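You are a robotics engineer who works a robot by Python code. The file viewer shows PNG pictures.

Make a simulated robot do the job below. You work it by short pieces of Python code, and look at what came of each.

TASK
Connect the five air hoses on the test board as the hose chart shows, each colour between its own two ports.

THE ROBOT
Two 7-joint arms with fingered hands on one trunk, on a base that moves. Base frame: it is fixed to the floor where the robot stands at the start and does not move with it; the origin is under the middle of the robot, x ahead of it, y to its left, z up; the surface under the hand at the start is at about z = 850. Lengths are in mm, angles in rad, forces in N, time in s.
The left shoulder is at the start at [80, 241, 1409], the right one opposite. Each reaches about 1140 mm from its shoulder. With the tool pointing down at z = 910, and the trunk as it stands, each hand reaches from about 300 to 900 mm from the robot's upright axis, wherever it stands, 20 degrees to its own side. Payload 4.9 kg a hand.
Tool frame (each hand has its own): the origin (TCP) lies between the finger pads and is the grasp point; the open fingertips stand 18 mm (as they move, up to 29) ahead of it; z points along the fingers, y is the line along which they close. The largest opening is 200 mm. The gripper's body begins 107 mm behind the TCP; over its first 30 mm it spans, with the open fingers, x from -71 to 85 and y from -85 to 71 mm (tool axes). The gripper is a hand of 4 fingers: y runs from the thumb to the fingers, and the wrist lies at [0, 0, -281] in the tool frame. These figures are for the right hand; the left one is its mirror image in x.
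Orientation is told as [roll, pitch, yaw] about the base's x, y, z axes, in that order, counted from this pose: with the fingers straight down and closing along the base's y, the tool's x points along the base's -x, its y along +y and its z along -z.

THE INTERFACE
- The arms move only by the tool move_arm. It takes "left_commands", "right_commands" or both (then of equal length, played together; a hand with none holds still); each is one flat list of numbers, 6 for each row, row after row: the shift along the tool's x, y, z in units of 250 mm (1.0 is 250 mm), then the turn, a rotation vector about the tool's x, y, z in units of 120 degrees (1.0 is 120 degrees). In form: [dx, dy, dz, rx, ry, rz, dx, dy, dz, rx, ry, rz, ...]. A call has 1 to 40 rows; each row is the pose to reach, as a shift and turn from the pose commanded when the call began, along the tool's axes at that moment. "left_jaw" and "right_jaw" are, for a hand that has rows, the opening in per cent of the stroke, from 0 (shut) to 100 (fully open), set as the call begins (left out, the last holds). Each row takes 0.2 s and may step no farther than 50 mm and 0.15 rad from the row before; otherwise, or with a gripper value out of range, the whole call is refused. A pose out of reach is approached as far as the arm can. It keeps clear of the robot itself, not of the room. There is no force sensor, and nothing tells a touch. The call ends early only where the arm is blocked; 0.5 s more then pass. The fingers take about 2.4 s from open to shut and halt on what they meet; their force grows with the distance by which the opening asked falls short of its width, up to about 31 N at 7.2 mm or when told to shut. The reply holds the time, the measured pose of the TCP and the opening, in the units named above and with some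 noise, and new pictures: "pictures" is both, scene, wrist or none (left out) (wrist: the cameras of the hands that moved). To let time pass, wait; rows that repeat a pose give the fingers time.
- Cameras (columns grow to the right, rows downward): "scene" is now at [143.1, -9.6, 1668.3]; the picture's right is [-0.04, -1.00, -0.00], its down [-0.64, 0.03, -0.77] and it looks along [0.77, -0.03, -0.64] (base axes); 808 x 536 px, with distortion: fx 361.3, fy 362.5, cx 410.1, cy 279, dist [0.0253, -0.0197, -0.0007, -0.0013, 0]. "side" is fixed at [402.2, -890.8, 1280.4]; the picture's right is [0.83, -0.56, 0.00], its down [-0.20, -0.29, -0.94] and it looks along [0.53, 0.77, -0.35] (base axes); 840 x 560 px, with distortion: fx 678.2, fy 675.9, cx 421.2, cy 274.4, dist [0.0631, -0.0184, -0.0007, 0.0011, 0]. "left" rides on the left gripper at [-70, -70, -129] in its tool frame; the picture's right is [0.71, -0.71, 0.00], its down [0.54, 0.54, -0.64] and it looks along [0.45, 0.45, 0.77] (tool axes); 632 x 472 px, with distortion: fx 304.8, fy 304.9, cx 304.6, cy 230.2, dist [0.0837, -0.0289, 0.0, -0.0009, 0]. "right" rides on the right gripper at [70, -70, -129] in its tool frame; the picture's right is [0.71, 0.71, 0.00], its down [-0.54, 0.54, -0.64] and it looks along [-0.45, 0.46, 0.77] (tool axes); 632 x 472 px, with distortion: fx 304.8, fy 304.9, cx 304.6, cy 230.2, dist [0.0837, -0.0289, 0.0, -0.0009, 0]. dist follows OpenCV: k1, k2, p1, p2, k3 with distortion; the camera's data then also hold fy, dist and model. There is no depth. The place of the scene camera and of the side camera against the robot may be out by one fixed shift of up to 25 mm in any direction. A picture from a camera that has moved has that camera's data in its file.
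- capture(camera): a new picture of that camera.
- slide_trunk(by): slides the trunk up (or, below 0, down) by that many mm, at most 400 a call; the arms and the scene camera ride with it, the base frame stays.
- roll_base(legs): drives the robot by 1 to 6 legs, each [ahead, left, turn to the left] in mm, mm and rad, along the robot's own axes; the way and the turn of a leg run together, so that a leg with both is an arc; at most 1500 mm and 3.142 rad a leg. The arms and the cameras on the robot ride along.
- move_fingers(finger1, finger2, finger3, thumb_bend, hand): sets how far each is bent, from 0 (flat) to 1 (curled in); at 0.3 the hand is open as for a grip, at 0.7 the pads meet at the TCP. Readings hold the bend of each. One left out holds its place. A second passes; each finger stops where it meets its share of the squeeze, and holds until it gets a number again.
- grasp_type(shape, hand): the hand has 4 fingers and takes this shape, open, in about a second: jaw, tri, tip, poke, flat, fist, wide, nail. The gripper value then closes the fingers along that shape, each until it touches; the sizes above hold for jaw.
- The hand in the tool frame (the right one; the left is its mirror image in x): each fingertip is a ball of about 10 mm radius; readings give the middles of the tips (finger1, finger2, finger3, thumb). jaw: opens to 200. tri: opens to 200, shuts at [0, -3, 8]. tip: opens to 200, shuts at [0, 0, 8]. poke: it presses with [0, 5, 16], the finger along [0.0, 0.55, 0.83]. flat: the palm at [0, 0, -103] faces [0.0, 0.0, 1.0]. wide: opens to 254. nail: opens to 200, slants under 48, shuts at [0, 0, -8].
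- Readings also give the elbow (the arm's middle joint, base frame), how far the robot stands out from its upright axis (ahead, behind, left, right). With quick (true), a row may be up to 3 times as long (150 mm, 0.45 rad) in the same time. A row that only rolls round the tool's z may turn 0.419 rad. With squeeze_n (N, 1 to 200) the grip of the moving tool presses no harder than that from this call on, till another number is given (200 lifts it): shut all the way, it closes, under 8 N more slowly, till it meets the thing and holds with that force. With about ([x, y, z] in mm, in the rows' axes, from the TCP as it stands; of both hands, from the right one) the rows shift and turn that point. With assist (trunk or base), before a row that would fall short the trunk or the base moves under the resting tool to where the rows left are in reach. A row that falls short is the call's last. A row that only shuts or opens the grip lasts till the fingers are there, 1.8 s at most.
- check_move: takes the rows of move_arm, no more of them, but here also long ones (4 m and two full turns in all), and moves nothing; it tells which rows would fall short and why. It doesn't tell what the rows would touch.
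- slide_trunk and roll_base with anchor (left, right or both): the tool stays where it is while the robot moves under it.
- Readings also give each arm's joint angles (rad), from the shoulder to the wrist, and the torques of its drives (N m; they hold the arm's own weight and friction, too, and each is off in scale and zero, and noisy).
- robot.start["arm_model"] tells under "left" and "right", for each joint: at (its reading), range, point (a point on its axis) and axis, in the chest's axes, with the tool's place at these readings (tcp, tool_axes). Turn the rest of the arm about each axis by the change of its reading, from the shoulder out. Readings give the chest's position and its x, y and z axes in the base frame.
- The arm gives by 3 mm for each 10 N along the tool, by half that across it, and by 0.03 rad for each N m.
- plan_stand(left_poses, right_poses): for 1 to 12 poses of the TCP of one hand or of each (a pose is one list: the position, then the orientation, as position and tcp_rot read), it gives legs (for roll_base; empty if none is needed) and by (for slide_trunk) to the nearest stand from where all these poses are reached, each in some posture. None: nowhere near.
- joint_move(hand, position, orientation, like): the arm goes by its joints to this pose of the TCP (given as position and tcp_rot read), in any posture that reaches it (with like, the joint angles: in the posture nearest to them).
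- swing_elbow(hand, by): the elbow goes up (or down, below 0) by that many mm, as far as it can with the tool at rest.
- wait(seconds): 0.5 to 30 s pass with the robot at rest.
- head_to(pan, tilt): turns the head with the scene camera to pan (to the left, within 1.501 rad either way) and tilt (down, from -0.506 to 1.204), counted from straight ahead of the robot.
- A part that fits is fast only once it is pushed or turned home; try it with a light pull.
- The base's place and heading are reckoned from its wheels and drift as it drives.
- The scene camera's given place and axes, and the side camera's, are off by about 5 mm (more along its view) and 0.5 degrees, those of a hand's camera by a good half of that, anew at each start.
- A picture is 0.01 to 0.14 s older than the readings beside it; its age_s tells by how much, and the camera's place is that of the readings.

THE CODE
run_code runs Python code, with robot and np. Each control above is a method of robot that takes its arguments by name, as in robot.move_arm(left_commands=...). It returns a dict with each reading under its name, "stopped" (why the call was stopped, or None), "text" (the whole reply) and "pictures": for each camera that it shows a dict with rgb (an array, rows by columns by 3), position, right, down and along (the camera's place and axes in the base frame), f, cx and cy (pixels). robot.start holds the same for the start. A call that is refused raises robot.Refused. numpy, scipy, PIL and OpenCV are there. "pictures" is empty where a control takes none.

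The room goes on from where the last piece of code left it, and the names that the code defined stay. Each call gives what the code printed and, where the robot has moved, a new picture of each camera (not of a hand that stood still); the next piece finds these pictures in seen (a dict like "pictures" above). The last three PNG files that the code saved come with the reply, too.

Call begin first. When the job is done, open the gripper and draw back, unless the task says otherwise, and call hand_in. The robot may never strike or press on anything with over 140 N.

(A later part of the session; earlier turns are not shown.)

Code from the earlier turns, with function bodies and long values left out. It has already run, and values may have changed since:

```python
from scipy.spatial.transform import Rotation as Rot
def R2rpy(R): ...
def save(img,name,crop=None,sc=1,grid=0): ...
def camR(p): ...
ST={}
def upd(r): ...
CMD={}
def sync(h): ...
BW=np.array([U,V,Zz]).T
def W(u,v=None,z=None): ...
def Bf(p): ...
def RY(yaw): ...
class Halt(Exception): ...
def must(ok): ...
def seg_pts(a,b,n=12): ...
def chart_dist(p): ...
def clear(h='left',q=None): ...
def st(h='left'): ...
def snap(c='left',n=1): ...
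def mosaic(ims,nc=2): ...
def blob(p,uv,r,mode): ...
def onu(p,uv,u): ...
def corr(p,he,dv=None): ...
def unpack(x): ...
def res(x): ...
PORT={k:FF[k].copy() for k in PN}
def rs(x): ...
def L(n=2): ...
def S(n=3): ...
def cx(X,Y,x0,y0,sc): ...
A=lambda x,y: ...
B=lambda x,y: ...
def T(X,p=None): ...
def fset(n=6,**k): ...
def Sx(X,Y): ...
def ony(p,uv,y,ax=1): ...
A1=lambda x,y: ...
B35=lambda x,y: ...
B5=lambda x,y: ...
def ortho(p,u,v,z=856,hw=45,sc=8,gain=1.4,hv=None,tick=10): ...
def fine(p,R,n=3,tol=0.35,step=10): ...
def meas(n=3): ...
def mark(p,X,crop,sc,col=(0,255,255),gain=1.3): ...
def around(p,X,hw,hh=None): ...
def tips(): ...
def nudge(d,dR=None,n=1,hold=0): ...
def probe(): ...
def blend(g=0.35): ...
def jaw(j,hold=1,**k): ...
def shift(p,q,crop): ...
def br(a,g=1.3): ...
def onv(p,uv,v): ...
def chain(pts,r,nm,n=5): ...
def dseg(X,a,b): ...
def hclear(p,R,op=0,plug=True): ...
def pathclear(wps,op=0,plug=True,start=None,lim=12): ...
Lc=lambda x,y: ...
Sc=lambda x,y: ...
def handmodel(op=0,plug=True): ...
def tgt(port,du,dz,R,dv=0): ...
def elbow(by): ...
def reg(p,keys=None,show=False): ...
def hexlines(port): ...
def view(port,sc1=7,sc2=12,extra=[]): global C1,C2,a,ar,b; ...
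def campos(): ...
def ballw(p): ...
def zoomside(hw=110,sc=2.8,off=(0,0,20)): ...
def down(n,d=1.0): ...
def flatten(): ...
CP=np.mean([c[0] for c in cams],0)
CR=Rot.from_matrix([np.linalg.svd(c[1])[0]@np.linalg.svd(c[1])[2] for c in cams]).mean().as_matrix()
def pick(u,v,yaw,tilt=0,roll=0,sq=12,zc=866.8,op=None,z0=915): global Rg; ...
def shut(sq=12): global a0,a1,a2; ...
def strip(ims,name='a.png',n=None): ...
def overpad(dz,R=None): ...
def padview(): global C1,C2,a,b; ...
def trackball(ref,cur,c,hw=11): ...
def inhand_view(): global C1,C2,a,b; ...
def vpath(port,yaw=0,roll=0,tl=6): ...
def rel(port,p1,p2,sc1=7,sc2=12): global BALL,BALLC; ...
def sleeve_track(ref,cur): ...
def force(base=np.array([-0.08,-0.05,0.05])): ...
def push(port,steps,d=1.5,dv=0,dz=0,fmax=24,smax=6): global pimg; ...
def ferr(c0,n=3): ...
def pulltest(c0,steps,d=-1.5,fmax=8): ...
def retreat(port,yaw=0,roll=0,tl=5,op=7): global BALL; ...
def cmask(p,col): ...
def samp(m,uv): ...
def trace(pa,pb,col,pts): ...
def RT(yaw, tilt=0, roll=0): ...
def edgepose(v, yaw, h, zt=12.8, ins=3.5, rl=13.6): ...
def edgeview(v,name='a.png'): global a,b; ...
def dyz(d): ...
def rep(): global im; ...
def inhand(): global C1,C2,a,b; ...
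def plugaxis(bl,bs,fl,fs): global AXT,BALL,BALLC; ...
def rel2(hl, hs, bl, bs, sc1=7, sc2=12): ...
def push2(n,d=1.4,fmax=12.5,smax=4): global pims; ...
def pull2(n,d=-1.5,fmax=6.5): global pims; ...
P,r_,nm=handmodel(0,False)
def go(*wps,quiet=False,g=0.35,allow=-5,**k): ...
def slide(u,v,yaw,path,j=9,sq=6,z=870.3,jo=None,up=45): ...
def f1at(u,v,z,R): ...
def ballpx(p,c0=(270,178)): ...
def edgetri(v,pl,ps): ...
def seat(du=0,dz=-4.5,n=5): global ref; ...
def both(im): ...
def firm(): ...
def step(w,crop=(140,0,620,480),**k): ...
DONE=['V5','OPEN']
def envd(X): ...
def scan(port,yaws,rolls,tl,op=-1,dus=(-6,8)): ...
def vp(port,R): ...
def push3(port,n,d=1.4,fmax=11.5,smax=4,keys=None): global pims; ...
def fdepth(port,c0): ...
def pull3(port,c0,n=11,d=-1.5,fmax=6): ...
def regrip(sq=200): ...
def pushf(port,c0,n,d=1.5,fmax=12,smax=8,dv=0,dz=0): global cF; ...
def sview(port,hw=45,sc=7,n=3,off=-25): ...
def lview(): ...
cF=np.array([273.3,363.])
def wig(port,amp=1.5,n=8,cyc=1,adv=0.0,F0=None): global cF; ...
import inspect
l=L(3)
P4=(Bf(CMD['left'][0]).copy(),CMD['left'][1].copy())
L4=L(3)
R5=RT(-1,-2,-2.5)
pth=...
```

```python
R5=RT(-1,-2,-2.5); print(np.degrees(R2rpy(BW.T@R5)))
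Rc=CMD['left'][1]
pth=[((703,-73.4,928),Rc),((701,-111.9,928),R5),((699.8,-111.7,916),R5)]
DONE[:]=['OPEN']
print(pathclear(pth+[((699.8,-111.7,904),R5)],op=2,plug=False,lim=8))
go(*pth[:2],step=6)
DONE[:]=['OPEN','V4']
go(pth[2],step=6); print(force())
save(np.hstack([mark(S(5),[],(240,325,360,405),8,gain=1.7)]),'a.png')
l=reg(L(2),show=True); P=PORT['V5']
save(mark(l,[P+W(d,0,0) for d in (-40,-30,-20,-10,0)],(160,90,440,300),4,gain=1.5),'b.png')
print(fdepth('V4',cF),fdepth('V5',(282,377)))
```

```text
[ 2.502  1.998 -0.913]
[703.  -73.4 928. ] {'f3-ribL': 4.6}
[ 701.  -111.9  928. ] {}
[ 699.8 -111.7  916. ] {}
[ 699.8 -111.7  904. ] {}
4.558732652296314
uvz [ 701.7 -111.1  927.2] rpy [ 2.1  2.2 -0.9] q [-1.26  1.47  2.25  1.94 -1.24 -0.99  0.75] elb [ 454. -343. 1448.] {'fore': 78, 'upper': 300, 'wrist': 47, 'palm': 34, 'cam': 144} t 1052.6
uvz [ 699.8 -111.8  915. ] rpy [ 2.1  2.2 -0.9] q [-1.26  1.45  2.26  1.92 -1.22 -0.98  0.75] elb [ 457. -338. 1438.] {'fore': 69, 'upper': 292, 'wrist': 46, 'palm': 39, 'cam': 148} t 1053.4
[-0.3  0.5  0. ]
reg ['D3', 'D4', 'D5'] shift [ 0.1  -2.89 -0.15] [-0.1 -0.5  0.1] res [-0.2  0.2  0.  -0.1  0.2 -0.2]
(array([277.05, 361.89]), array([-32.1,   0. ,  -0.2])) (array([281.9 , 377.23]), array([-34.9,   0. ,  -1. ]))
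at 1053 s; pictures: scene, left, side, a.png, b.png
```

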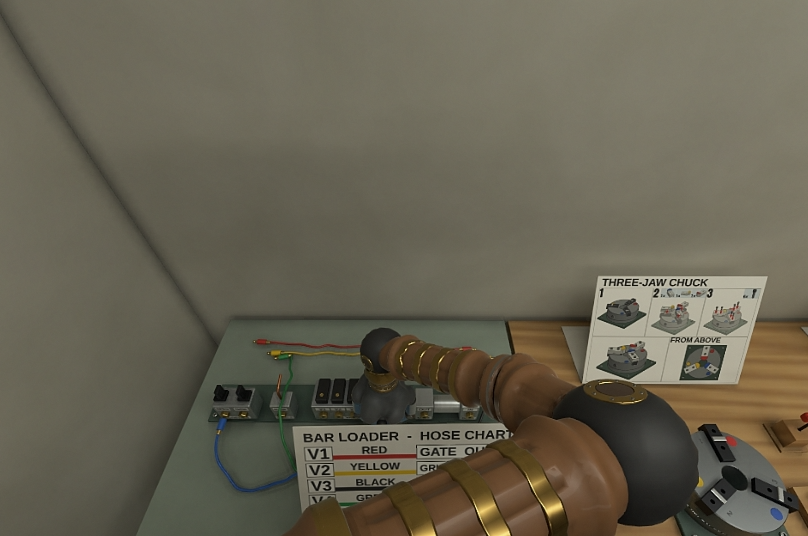

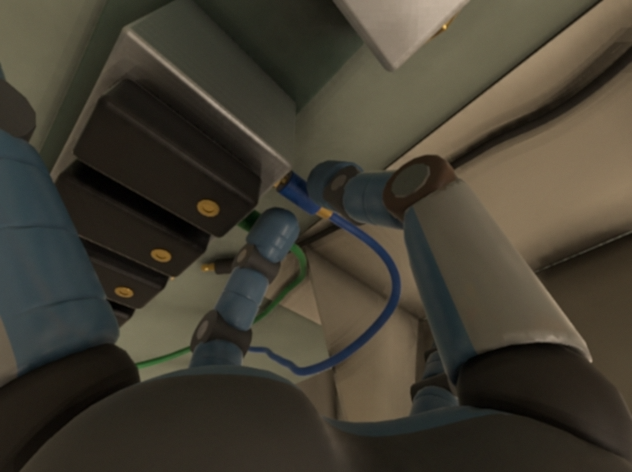

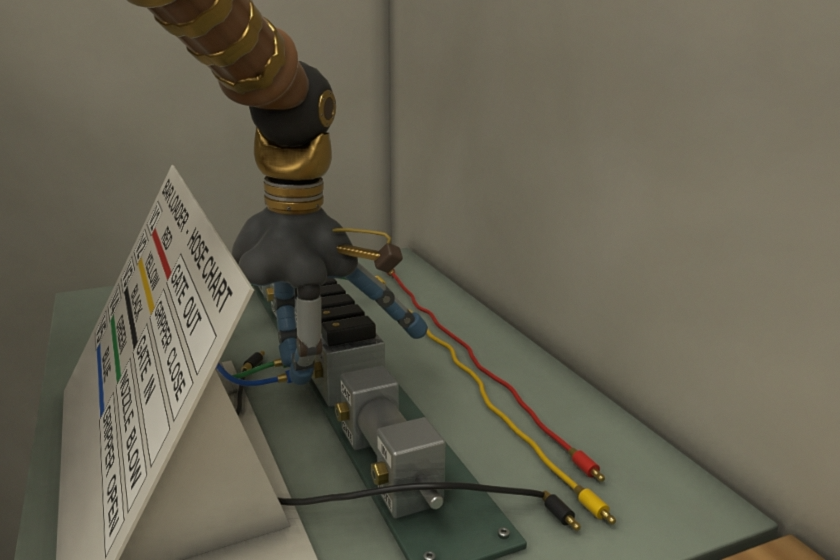

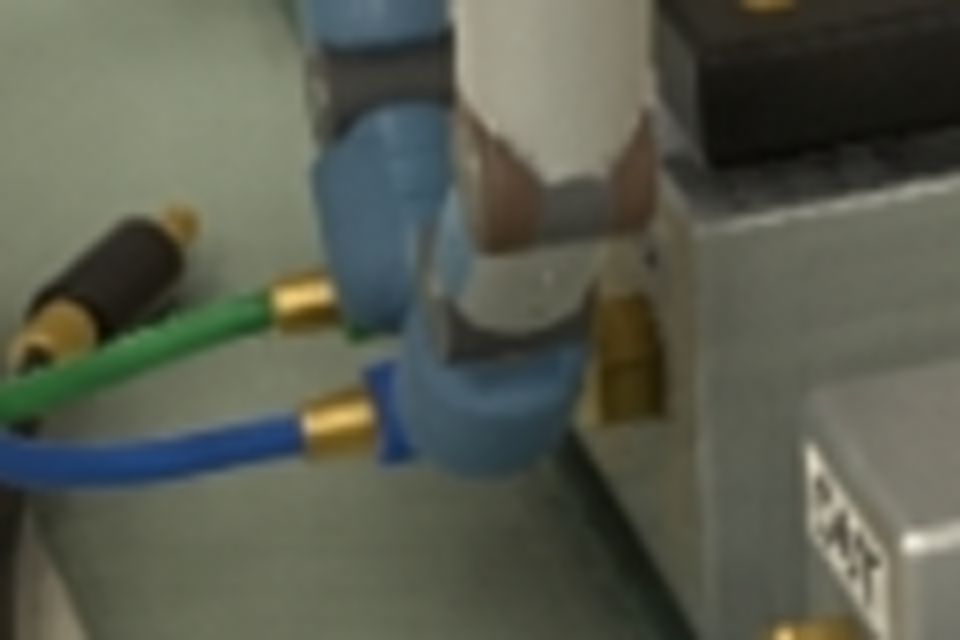

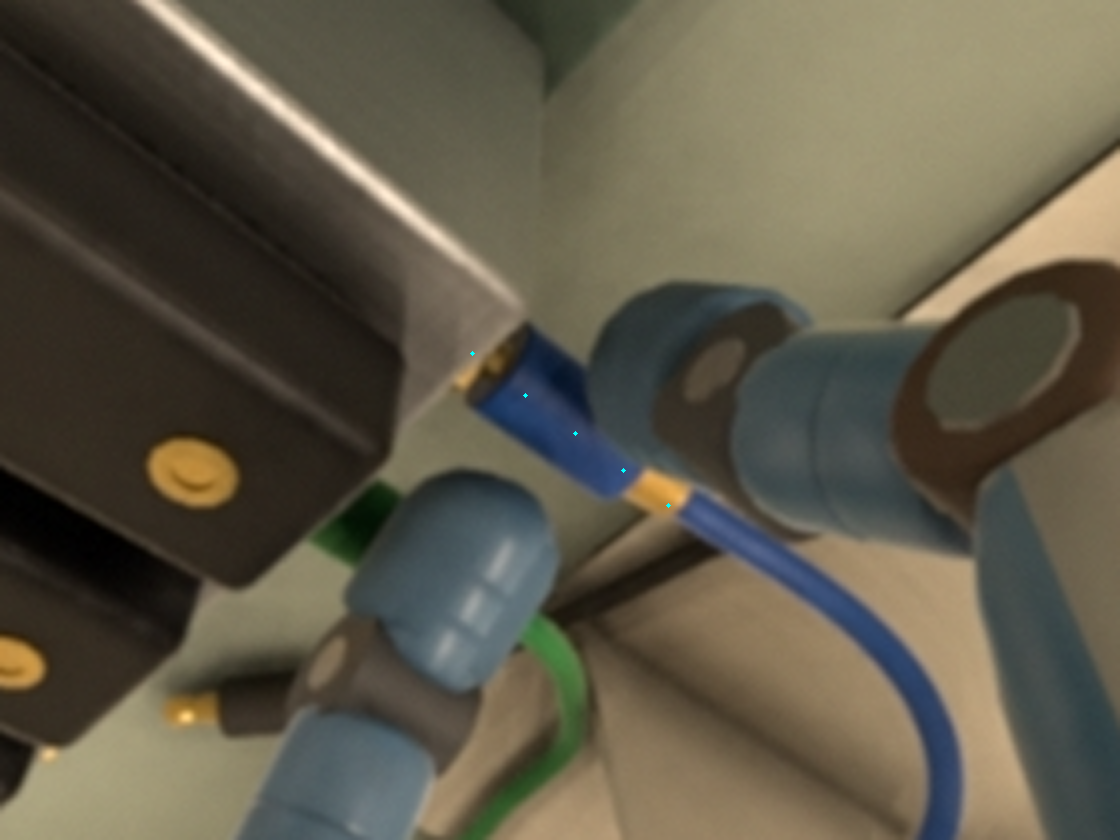

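```python
l4=reg(L4,show=True); l5=reg(L(3),show=True)
def tcpw(p): 
    Rt=camR(p)@CR.T; return Bf(p['position']-Rt@CP).round(1),np.degrees(R2rpy(BW.T@Rt)).round(1)
print(tcpw(l4),tcpw(l5),tcpw(l4)[0]-Bf(PORT['V4']),tcpw(l5)[0]-Bf(PORT['V5']))
```

```text
reg ['D2', 'D3', 'D4'] shift [ 1.43 -1.26  0.91] [-0.1 -1.3  0.4] res [-0.2  0.1  0.1 -0.   0.1 -0.1]
reg ['D3', 'D4', 'D5'] shift [ 0.1  -2.9  -0.14] [-0.1 -0.5  0.1] res [-0.2  0.2  0.  -0.1  0.2 -0.1]
(array([704.7, -75.6, 904.4]), array([-2. ,  1.9, -1.2])) (array([ 699.3, -113.1,  915.8]), array([ 2.2,  2.3, -0.9])) [-12.815  -2.116   8.8  ] [-18.012  -2.731  20.2  ]
at 1053 s; pictures: none, as the robot has not moved
```

```python
for i in range(4):
    nudge((0,0,-3),hold=1); print(force(),ST['left_fingertips'][1::2])
print(tcpw(reg(L(2)))[0]-Bf(PORT['V5']))
jaw(0,6,squeeze_n=200); print(force())
upd(robot.move_fingers(hand='left',finger1=0.0,finger3=0.0)); upd(robot.wait(seconds=0.7)); print(ST['left_bend'],ST['left_fingertips'],force())
REF=L(2); PUSH=[0]; cF,X=fdepth('V5',(282,377)); print(cF,X)
save(np.hstack([mark(S(5),[],(240,325,360,405),8,gain=1.7)]),'a.png')
save(mark(REF,[],(160,90,440,300),4,gain=1.5),'b.png')
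```

```text
[-0.1  0.1  0. ] [[-0.1, 18.4, 7.4], [-0.3, -16.4, 7.9]]
[-0.1  0.2  0. ] [[-0.1, 18.4, 7.4], [-0.3, -16.4, 7.9]]
[-0.2  0.2  0. ] [[-0.1, 18.4, 7.4], [-0.3, -16.4, 7.9]]
[ 0.3  0.2 -0. ] [[0.1, 17.4, 8.2], [0.1, -18.2, 7.7]]
[-17.712  -3.231   9.6  ]
w 12.6 [0.2, 0.69, 0.25, 0.67] [[-124.8, 0.5, 3.1], [1.2, 14.4, 7.4], [117.3, -0.1, 5.3], [0.3, -13.6, 6.0]]
[-1.1  0.3  0. ]
[0.07, 0.69, 0.03, 0.67] [[-138.9, 0.0, -6.7], [-0.4, 13.7, 7.5], [139.8, 0.1, -9.9], [0.3, -13.6, 6.0]] [-0.9  0.5  0.1]
[281.54 376.54] [-35.2   0.   -0.1]
at 1060 s; pictures: scene, left, side, a.png, b.png
```

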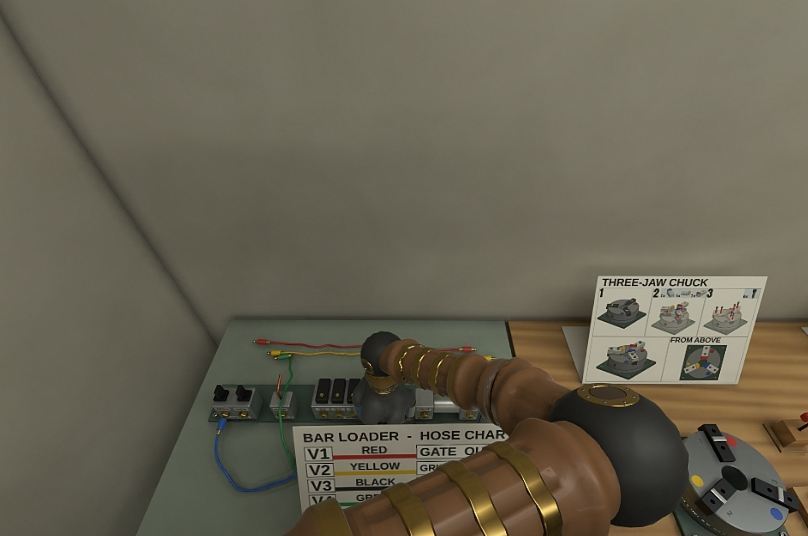

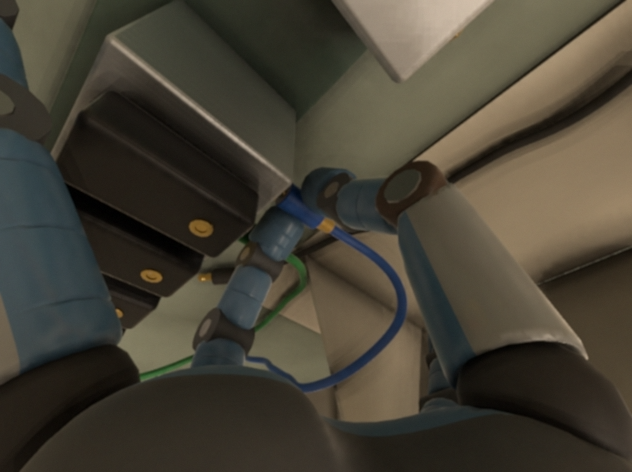

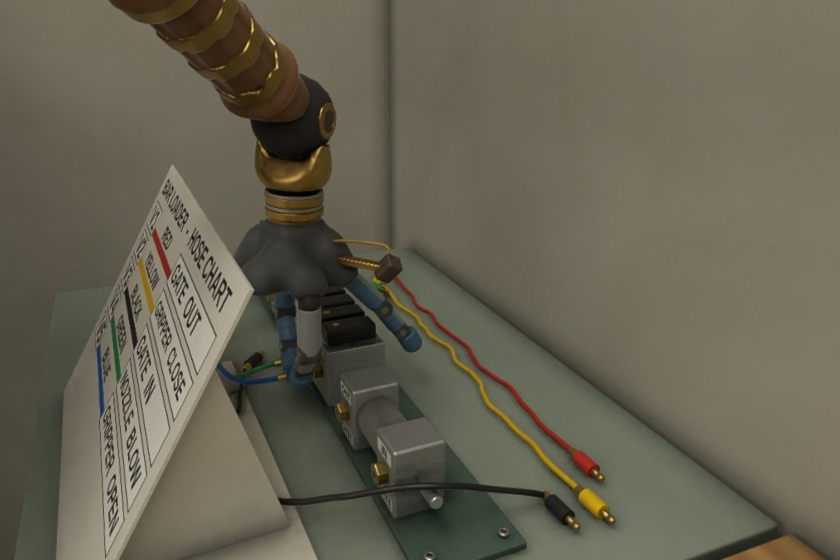

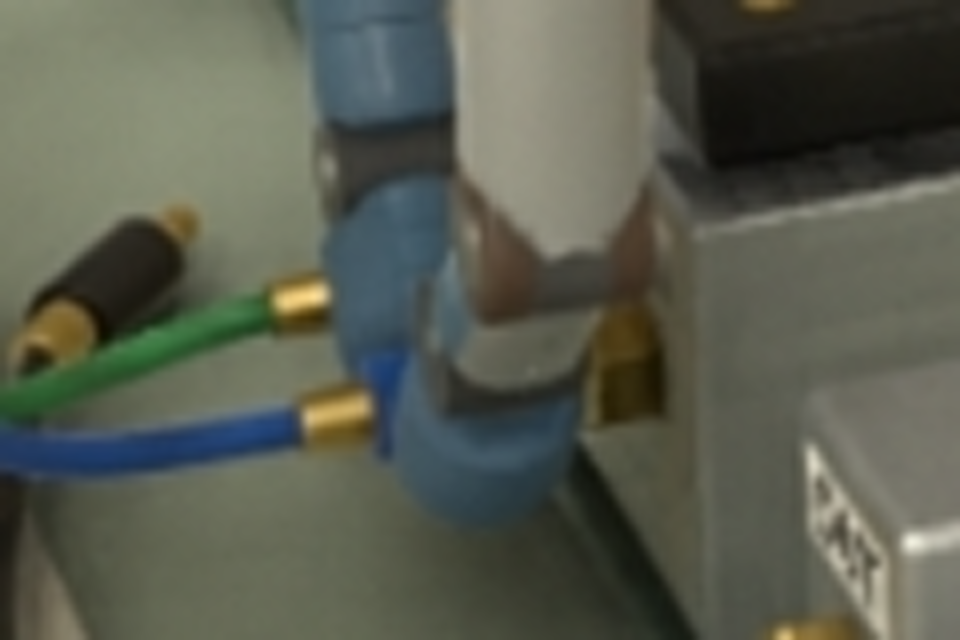

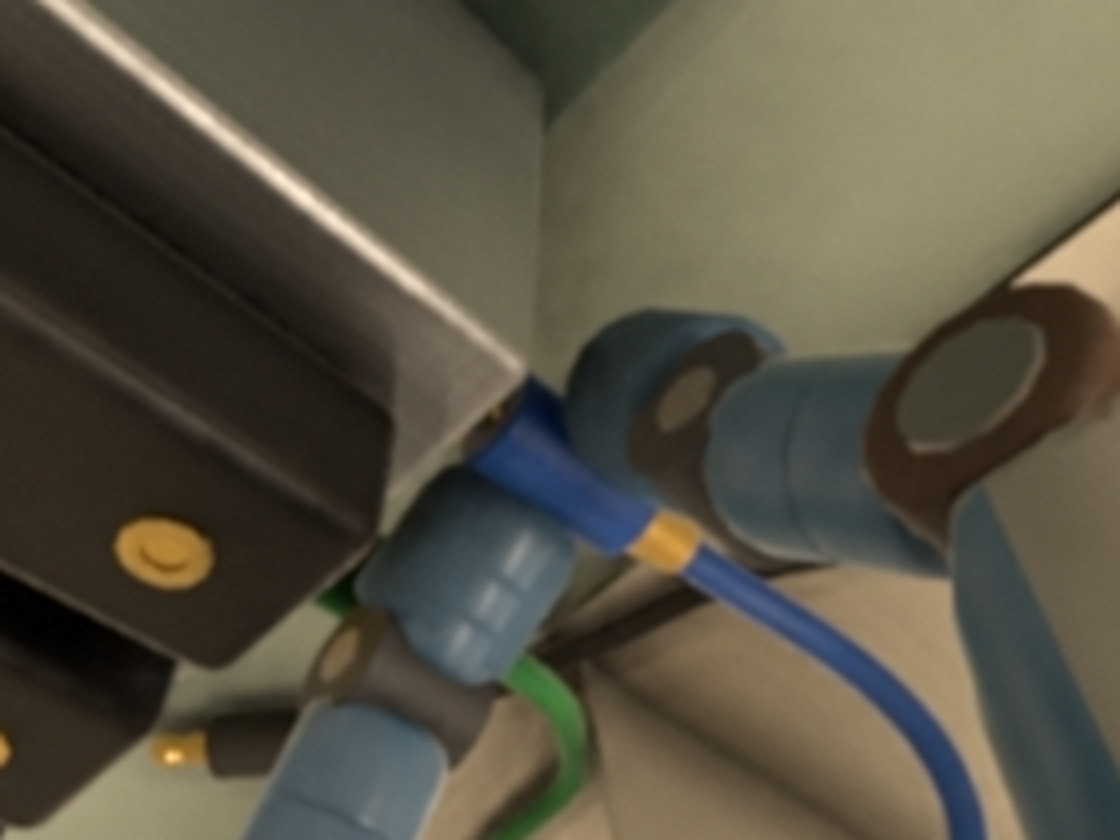

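```python
def wig2(port,amp=1.5,n=8,cyc=1,F0=12,side=True,keys=None,stop=-30.85,vb=1.2):
    global cF,WL
    prev=np.zeros(2); fs=[]
    for i in list(range(n*cyc+1))+[None]:
        p=np.zeros(2) if i is None else amp*np.array([np.cos(2*np.pi*i/n),np.sin(2*np.pi*i/n)])
        du=float(np.clip((F0-force()[0])*0.35,-0.7,1.2))
        nudge((du,*(p-prev)),hold=1); prev=p; PUSH[0]+=du; f=force(); fs.append(f)
        WL=L(1); sl=sleeve_track(REF,WL); X=None
        if side: cF,X=fdepth(port,cF)
        h=tcpw(reg(WL,keys))[0]-Bf(PORT[port])
        if i is None or i%2==0: print('cmd %.1f'%PUSH[0],p.round(1),'F',f,X,'hand',h.round(1),'slip',sl,'f2x',ST['left_fingertips'][1][0])
        if np.linalg.norm(sl)>9 or np.linalg.norm(f)>20: print('halt',f,sl); nudge((-3,*(-prev)),hold=1); PUSH[0]-=3; break
    print('mean F',np.mean(fs,0).round(1))
flatten()
nudge((3,0,-0.4),n=2,hold=1); PUSH[0]+=3; print(force())
wig2('V5',1.5,8,2,F0=12)
```

```text
[0.03, 0.69, 0.03, 0.67] [[-139.5, -0.2, -9.7], [-0.4, 13.7, 7.5], [139.8, 0.1, -9.9], [0.3, -13.6, 6.0]]
[ 3.5  0.5 -0.1]
cmd 4.2 [1.5 0. ] F [ 5.6  2.  -0.1] [-35.1   0.   -0.8] hand [-17.   -3.2   8.9] slip [1.23 0.65] f2x 1.1
cmd 6.6 [0.  1.5] F [10.7  2.3 -0.3] [-34.9   0.   -0.5] hand [-16.1  -3.3   9.2] slip [2.33 1.17] f2x 1.1
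cmd 7.5 [-1.5  0. ] F [12.1  0.3 -0.5] [-34.6   0.   -1. ] hand [-15.7  -3.5   8.6] slip [2.65 1.71] f2x 1.1
cmd 7.6 [-0.  -1.5] F [11.4  1.7 -0.4] [-34.5   0.   -2.1] hand [-15.8  -3.8   8.3] slip [3.04 2.13] f2x 1.1
cmd 7.4 [ 1.5 -0. ] F [12.   3.8 -0.4] [-34.6   0.   -1.4] hand [-15.7  -2.8   8.3] slip [3.46 1.59] f2x 1.1
cmd 7.7 [0.  1.5] F [12.4  2.  -0.4] [-34.2   0.   -0.8] hand [-15.3  -3.2   8.9] slip [3.59 1.89] f2x 1.1
cmd 7.9 [-1.5  0. ] F [11.4 -0.9 -0.5] [-34.1   0.   -1.7] hand [-15.3  -3.6   8.4] slip [3.48 2.24] f2x 1.1
cmd 8.5 [-0.  -1.5] F [13.  -0.5 -0.5] [-34.    0.   -2.1] hand [-14.9  -4.    8.2] slip [4.06 2.64] f2x 3.3
cmd 7.9 [ 1.5 -0. ] F [11.8  2.9 -0.4] [-34.1   0.   -1.4] hand [-15.   -2.9   8.4] slip [4.03 2.13] f2x 1.9
cmd 8.0 [0. 0.] F [11.   1.7 -0.4] [-34.    0.   -1.4] hand [-14.9  -3.2   8.5] slip [3.93 2.25] f2x 1.9
mean F [11.1  1.4 -0.4]
at 1076 s; pictures: scene, side
```

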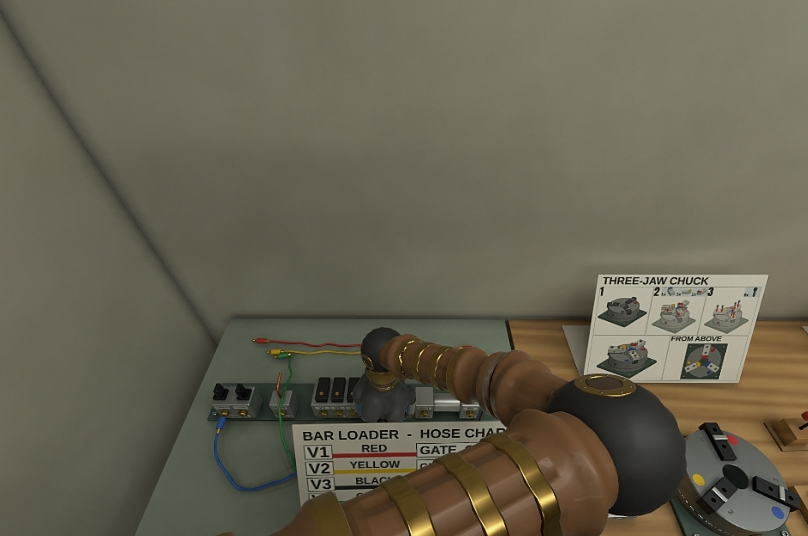

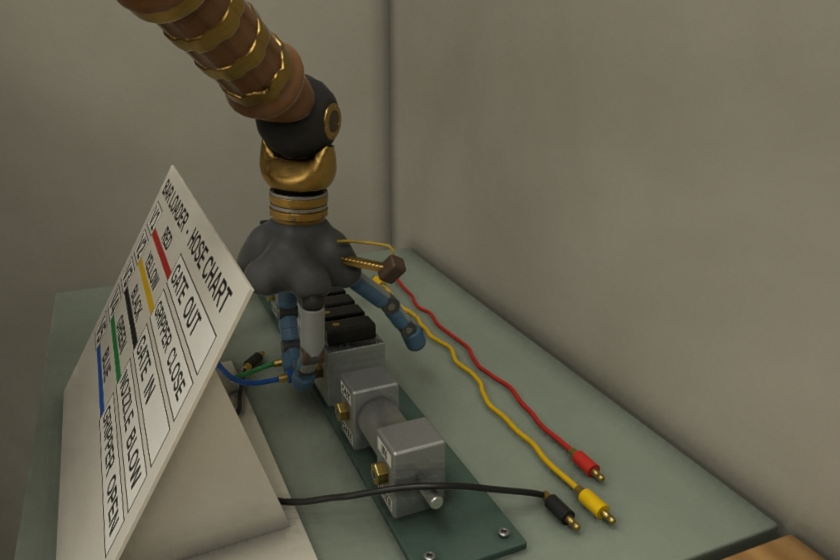

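```python
nudge((0,-0.5,1.0),hold=1)
wig2('V5',1.6,8,3,F0=12.5)
```

```text
cmd 8.3 [1.6 0. ] F [11.4  1.4 -0.4] [-33.8   0.   -1.3] hand [-14.9  -3.1   8.5] slip [4.08 2.26] f2x 1.9
cmd 9.3 [0.  1.6] F [12.   1.4 -0.5] [-33.7   0.   -0.5] hand [-14.5  -3.1   9. ] slip [4.14 2.27] f2x 3.5
cmd 9.6 [-1.6  0. ] F [10.6 -1.4 -0.5] [-33.4   0.   -1. ] hand [-14.1  -3.7   9. ] slip [4.43 2.57] f2x 3.5
cmd 10.2 [-0.  -1.6] F [13.7  0.2 -0.5] [-33.4   0.   -1.8] hand [-13.8  -3.5   8.1] slip [5.21 2.88] f2x 3.5
cmd 9.8 [ 1.6 -0. ] F [11.3  2.5 -0.4] [-33.3   0.   -1.3] hand [-13.8  -3.1   8.5] slip [5.28 2.78] f2x 3.5
cmd 10.2 [0.  1.6] F [12.3  1.7 -0.5] [-33.    0.   -0.6] hand [-13.5  -2.9   8.9] slip [4.94 2.77] f2x 3.5
cmd 10.3 [-1.6  0. ] F [10.8 -1.3 -0.5] [-32.7   0.   -0.9] hand [-13.2  -3.4   8.9] slip [5.26 2.86] f2x 3.5
cmd 11.0 [-0.  -1.6] F [12.8 -0.3 -0.5] [-32.8   0.   -1.5] hand [-13.   -3.4   8.2] slip [5.75 3.  ] f2x 3.5
cmd 10.6 [ 1.6 -0. ] F [13.3  2.8 -0.5] [-32.7   0.   -1.3] hand [-12.9  -3.1   8.4] slip [5.86 2.93] f2x 3.5
cmd 10.6 [0.  1.6] F [10.5  1.4 -0.4] [-32.6   0.   -0.5] hand [-12.8  -3.2   9.3] slip [5.32 2.89] f2x 3.5
cmd 11.6 [-1.6  0. ] F [12.2 -0.7 -0.5] [-32.3   0.   -0.8] hand [-12.4  -3.4   8.9] slip [5.58 2.95] f2x 3.5
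cmd 11.6 [-0.  -1.6] F [13.4  0.5 -0.5] [-32.3  -0.   -1.6] hand [-12.3  -3.3   8.2] slip [6.47 3.25] f2x 3.7
cmd 11.5 [ 1.6 -0. ] F [10.7  2.4 -0.3] [-32.3   0.   -0.7] hand [-12.3  -2.9   8.9] slip [5.62 3.19] f2x 2.9
cmd 12.1 [0. 0.] F [12.1  1.5 -0.4] [-32.    0.   -0.9] hand [-12.1  -3.    8.7] slip [5.84 3.24] f2x 2.9
mean F [12.1  0.8 -0.5]
at 1089 s; pictures: scene, side
```

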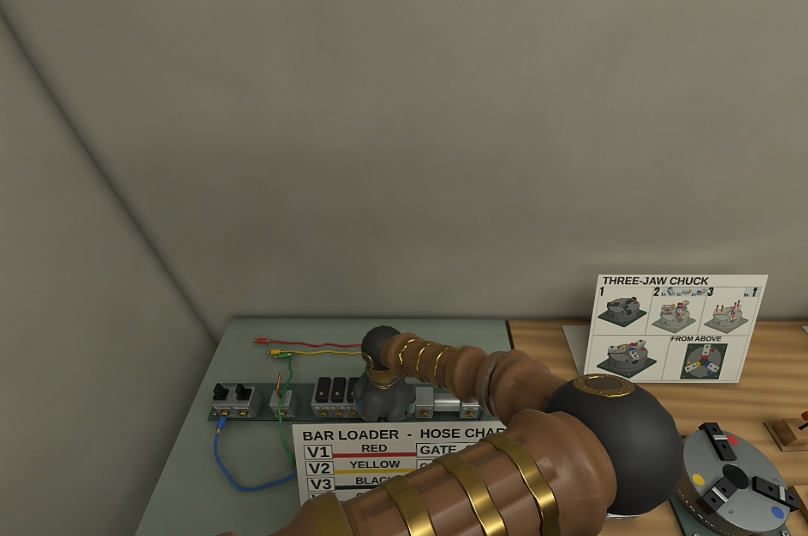

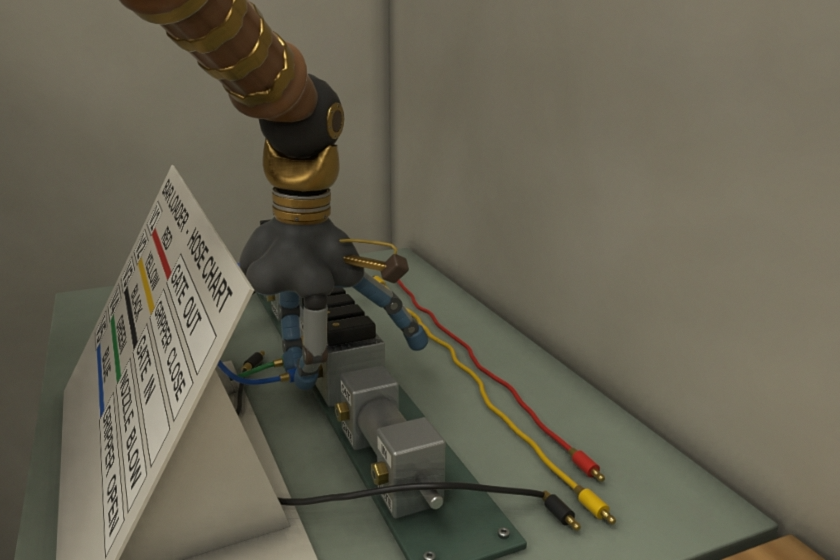

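```python
nudge((0,0,0.5),hold=1)
wig2('V5',1.6,8,3,F0=13)
save(np.hstack([mark(S(5),[],(240,325,360,405),8,gain=1.7)]),'a.png')
save(mark(L(2),[],(160,90,440,300),4,gain=1.5),'b.png')
```

```text
cmd 12.2 [1.6 0. ] F [12.9  1.6 -0.5] [-32.    0.   -0.4] hand [-11.7  -3.    9.1] slip [5.76 3.12] f2x 2.9
cmd 12.2 [0.  1.6] F [12.5  1.6 -0.5] [-31.8  -0.   -0.3] hand [-11.5  -3.1   9.5] slip [5.8  3.12] f2x 4.5
cmd 12.6 [-1.6  0. ] F [12.4 -0.2 -0.5] [-31.8   0.   -0.7] hand [-11.5  -3.3   9.1] slip [6.29 3.34] f2x 4.5
cmd 13.0 [-0.  -1.6] F [13.2  1.  -0.5] [-31.6   0.   -1.9] hand [-11.2  -3.5   8.4] slip [7.49 3.52] f2x 4.5
cmd 12.8 [ 1.6 -0. ] F [13.   3.  -0.4] [-31.4   0.   -1.1] hand [-10.8  -3.4   9.3] slip [6.99 3.5 ] f2x 4.5
cmd 12.8 [0.  1.6] F [12.3  2.5 -0.4] [-31.3   0.   -0.9] hand [-10.7  -3.5   9.5] slip [6.91 3.45] f2x 4.5
cmd 13.3 [-1.6  0. ] F [12.7 -0.1 -0.6] [-31.    0.   -1.1] hand [-10.5  -3.8   9.1] slip [7.32 3.54] f2x 4.5
cmd 13.5 [-0.  -1.6] F [13.6  1.4 -0.5] [-31.    0.   -1.7] hand [-10.3  -3.7   8.6] slip [8.25 3.73] f2x 4.5
halt [13.6  1.4 -0.5] [8.25 3.73]
mean F [12.8  1.2 -0.5]
at 1098 s; pictures: scene, side, a.png, b.png
```

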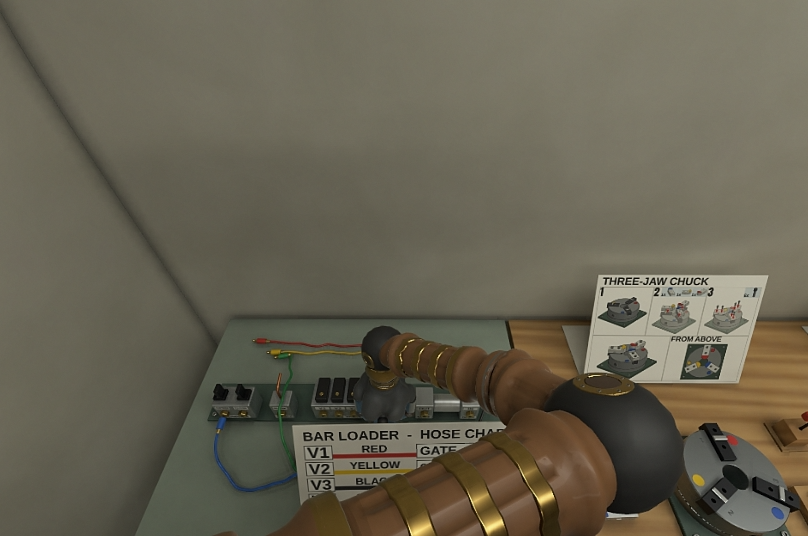

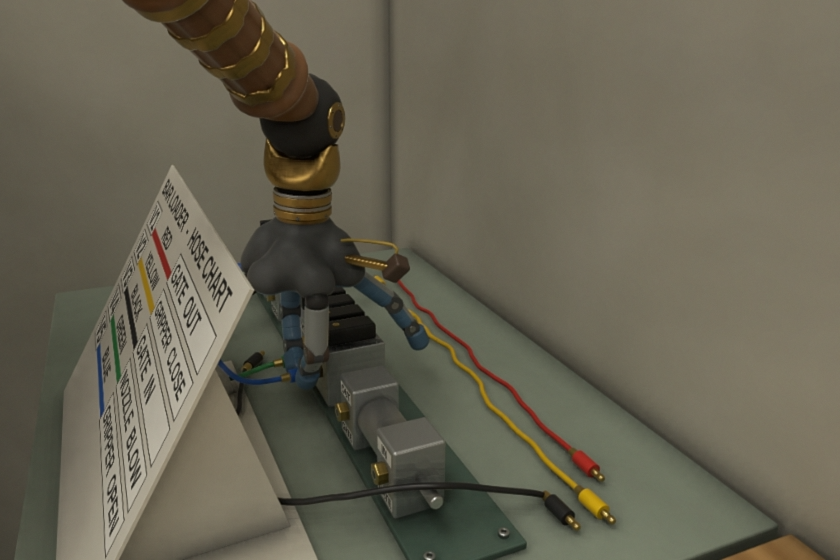

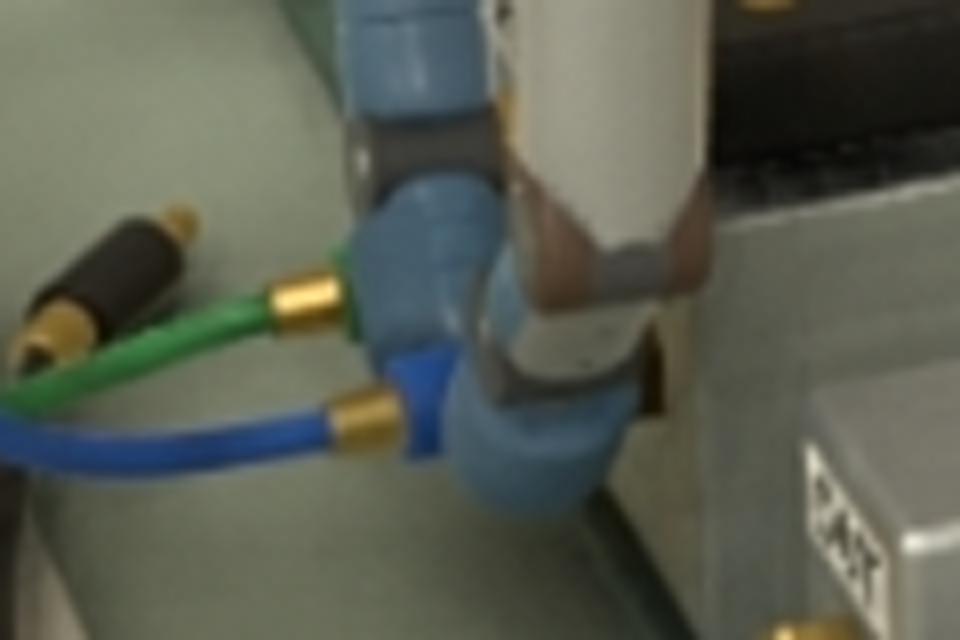

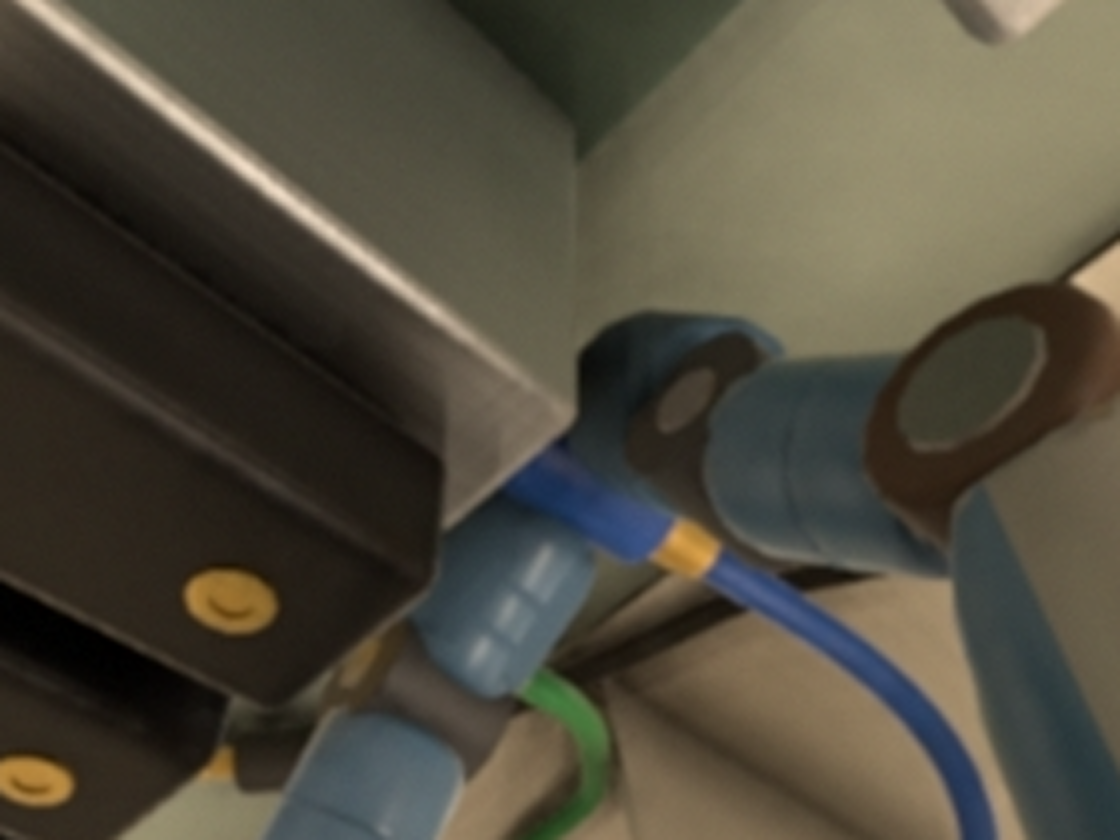

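```python
def unload(tol=1.0,k=0.5,n=6):
    for i in range(n):
        f=force()
        if abs(f[0])<tol and abs(f[1])<1.2: break
        d=np.array([np.clip(-f[0]*k,-3,3),np.clip(-f[1]*0.4,-1,1),0]); nudge(d,hold=1); PUSH[0]+=d[0]
    print('unloaded',force(),PUSH)
unload(); print(fdepth('V5',cF),tcpw(reg(L(2)))[0]-Bf(PORT['V5']))
jaw(8.2,4); print(force()); h=tcpw(reg(L(2)))[0]-Bf(PORT['V5']); print(h)
nudge((-15.2-h[0],-3.0-h[1],8.6-h[2]),n=2,hold=1); print(force())
jaw(0,6,squeeze_n=200); print(force()); flatten()
REF=L(2); PUSH=[0]; cF,X=fdepth('V5',cF); print(cF,X,tcpw(reg(REF))[0]-Bf(PORT['V5']))
nudge((3.5,0,0),n=2,hold=1); PUSH[0]+=3.5; print(force())
wig2('V5',1.6,8,2,F0=13)
```

```text
unloaded [ 0.7 -0.2 -0. ] [np.float64(6.095000000000001)]
(array([285.33, 376.68]), array([-31. ,   0. ,  -1.2])) [-11.712  -3.631   9.4  ]
w 17.1 [0.03, 0.67, 0.03, 0.66] [[-139.5, -0.2, -9.7], [2.5, 16.8, 8.5], [139.8, 0.1, -9.9], [-0.1, -15.3, 6.5]]
[ 0.2 -1.  -0. ]
[-11.712  -3.631   9.7  ]
[-2.1  0.2  0.1]
w 16.3 [0.25, 0.69, 0.26, 0.67] [[-117.5, 0.1, 6.2], [2.3, 14.7, 5.7], [116.1, 0.6, 5.6], [0.1, -12.7, 4.2]]
[-0.4  0.   0. ]
[0.0, 0.69, 0.0, 0.67] [[-139.7, -0.4, -10.6], [2.3, 14.7, 5.7], [140.0, 0.1, -9.6], [0.1, -12.7, 4.2]]
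[284.84 376.8 ] [-31.6   0.   -1.3] [-15.412  -3.131   8.7  ]
[ 4.6  0.3 -0.2]
cmd 4.7 [1.6 0. ] F [ 8.   1.7 -0.2] [-31.4   0.   -1.3] hand [-14.2  -3.2   8.5] slip [1.72 0.83] f2x 2.7
cmd 7.1 [0.  1.6] F [11.3  0.7 -0.4] [-31.3   0.   -0.8] hand [-13.2  -3.4   9.3] slip [2.98 1.39] f2x 3.7
cmd 8.7 [-1.6  0. ] F [11.7 -1.2 -0.5] [-30.8   0.   -1.7] hand [-12.2  -4.2   8.7] slip [4.23 2.55] f2x 3.7
cmd 9.3 [-0.  -1.6] F [13.3  2.3 -0.5] [-30.8   0.   -2.6] hand [-11.8  -4.2   8.2] slip [5.12 2.86] f2x 5.5
cmd 8.9 [ 1.6 -0. ] F [12.6  3.2 -0.4] [-30.6   0.   -1.7] hand [-11.9  -3.1   8.5] slip [5.36 2.46] f2x 4.5
cmd 9.4 [0.  1.6] F [10.1  0.8 -0.4] [-30.6   0.   -1. ] hand [-11.1  -3.    9.3] slip [6.13 2.87] f2x 4.5
cmd 10.9 [-1.6  0. ] F [12.5 -0.1 -0.5] [-30.4   0.   -1.3] hand [-10.3  -3.6   9.1] slip [7.02 3.67] f2x 6.2
cmd 10.9 [-0.  -1.6] F [12.4  1.6 -0.4] [-30.4   0.   -1.9] hand [-10.2  -3.6   8.7] slip [7.06 3.71] f2x 6.2
cmd 10.9 [ 1.6 -0. ] F [13.7  4.5 -0.4] [-30.4   0.   -1.5] hand [-10.   -2.9   8.9] slip [7.56 3.44] f2x 6.0
cmd 10.6 [0. 0.] F [12.1  4.3 -0.3] [-30.4   0.   -1.4] hand [-10.1  -2.9   8.8] slip [7.51 3.55] f2x 6.0
mean F [11.9  1.8 -0.4]
at 1119 s; pictures: scene, side
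```

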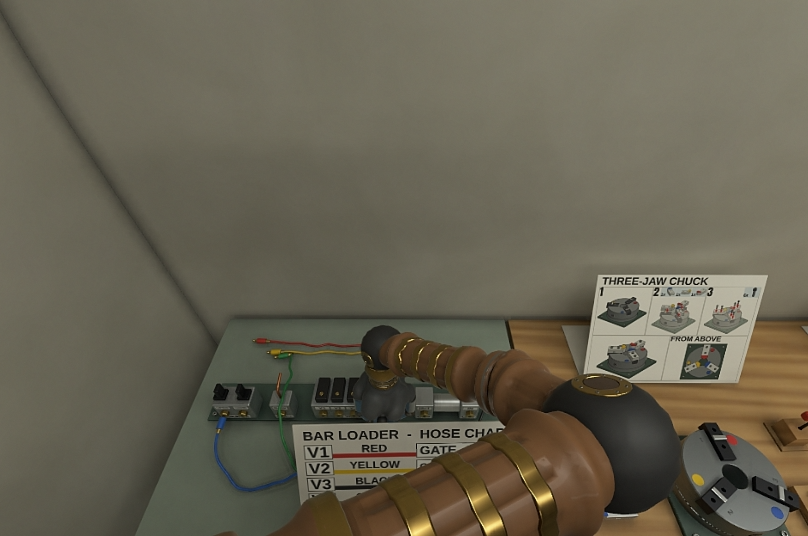

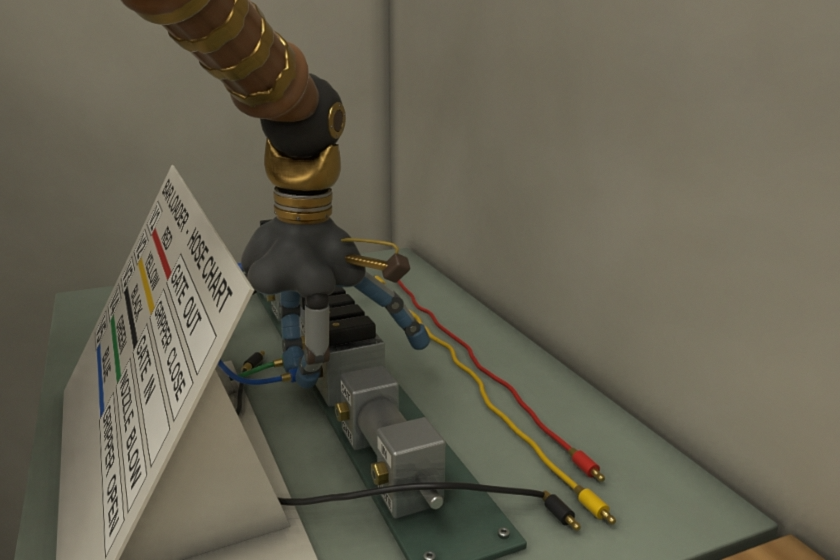

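```python
def pullt(port,fmax=8,side=True,keys=None,n=9):
    global cF
    for i in range(n):
        f=force(); d=np.array([-1.4,np.clip(-f[1]*0.3,-0.6,0.6),0]); nudge(d,hold=1); PUSH[0]+=d[0]; f=force(); im=L(1); X=None
        if side: cF,X=fdepth(port,cF)
        print('cmd %.1f'%PUSH[0],'F',f,X,'hand',(tcpw(reg(im,keys))[0]-Bf(PORT[port])).round(1),'slip',sleeve_track(REF,im))
        if -f[0]>fmax: break
unload(); pullt('V5',7.5); unload(); print(fdepth('V5',cF))
```

```text
unloaded [ 0.4 -1.  -0. ] [np.float64(3.0850000000000053)]
cmd 1.7 F [-3.  -0.8  0.1] [-30.6   0.   -1.5] hand [-11.9  -3.1   9. ] slip [4.59 2.42]
cmd 0.3 F [-5.7 -1.1  0.1] [-30.6   0.   -1.4] hand [-12.3  -3.    9.1] slip [3.94 2.09]
cmd -1.1 F [-8.5 -1.3  0.2] [-30.7   0.   -1.3] hand [-12.7  -3.    9.3] slip [3.29 1.86]
unloaded [-0.4 -0.9 -0. ] [np.float64(2.8350000000000057)]
(array([285.58, 376.78]), array([-30.7,   0. ,  -1.5]))
at 1125 s; pictures: scene, side
```

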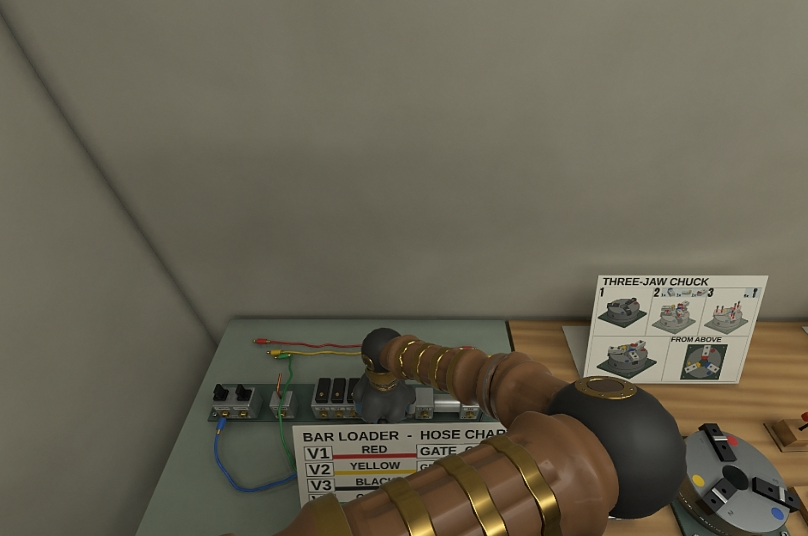

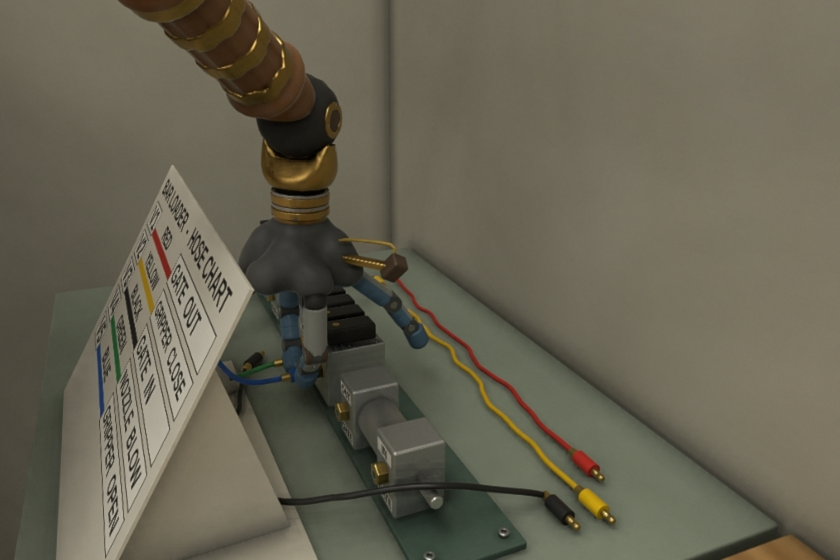

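```python
jaw(8.2,4); print(force()); blend(0.7); c=Bf(CMD['left'][0]); Rc=CMD['left'][1]
pth=[((c[0]-0.5,c[1],c[2]+8),Rc),((c[0]-1.5,c[1],c[2]+26),Rc),((c[0]+2,c[1],c[2]+45),Rc),((c[0]+14,c[1],c[2]+68),Rc),((c[0]+35,c[1],c[2]+90),Rc)]
print(pathclear(pth,op=2,plug=False,lim=8))
go(*pth[:3],step=6)
save(np.hstack([mark(S(6),[],(240,325,360,405),8,gain=1.7)]),'a.png')
save(mark(L(3),[],(160,90,440,300),4,gain=1.5),'b.png')
print(fdepth('V5',cF),fdepth('V4',(278,361.4)))
go(*pth[3:],step=8); DONE[:]=['V5','V4','OPEN']
```

```text
w 16.1 [0.0, 0.68, 0.0, 0.67] [[-139.7, -0.4, -10.6], [3.5, 16.6, 6.7], [140.0, 0.1, -9.6], [0.5, -13.2, 5.0]]
[-1.4 -0.2  0. ]
[ 705.5 -112.6  912.2] {'pinch-nbV4': 5.2}
[ 704.5 -112.6  930.2] {}
[ 708.  -112.6  949.2] {}
[ 720.  -112.6  972.2] {}
[ 741.  -112.6  994.2] {}
5.160339307561177
uvz [ 706.8 -113.2  950.4] rpy [ 2.2  2.1 -1. ] q [-1.26  1.5   2.22  1.96 -1.28 -1.01  0.76] elb [ 455. -347. 1462.] {'fore': 99, 'upper': 313, 'wrist': 52, 'palm': 29, 'cam': 143} t 1129.5
(array([285.4 , 376.39]), array([-30.9,   0. ,  -0.9])) (array([277.91, 361.76]), array([-31.1,   0. ,  -0.3]))
uvz [ 739.4 -112.7  992.9] rpy [ 2.2  2.3 -0.9] q [-1.23  1.55  2.14  1.94 -1.38 -1.05  0.79] elb [ 472. -341. 1488.] {'fore': 154, 'upper': 332, 'wrist': 93, 'palm': 56, 'cam': 172} t 1132.0
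at 1132 s; pictures: scene, left, side, a.png, b.png
```

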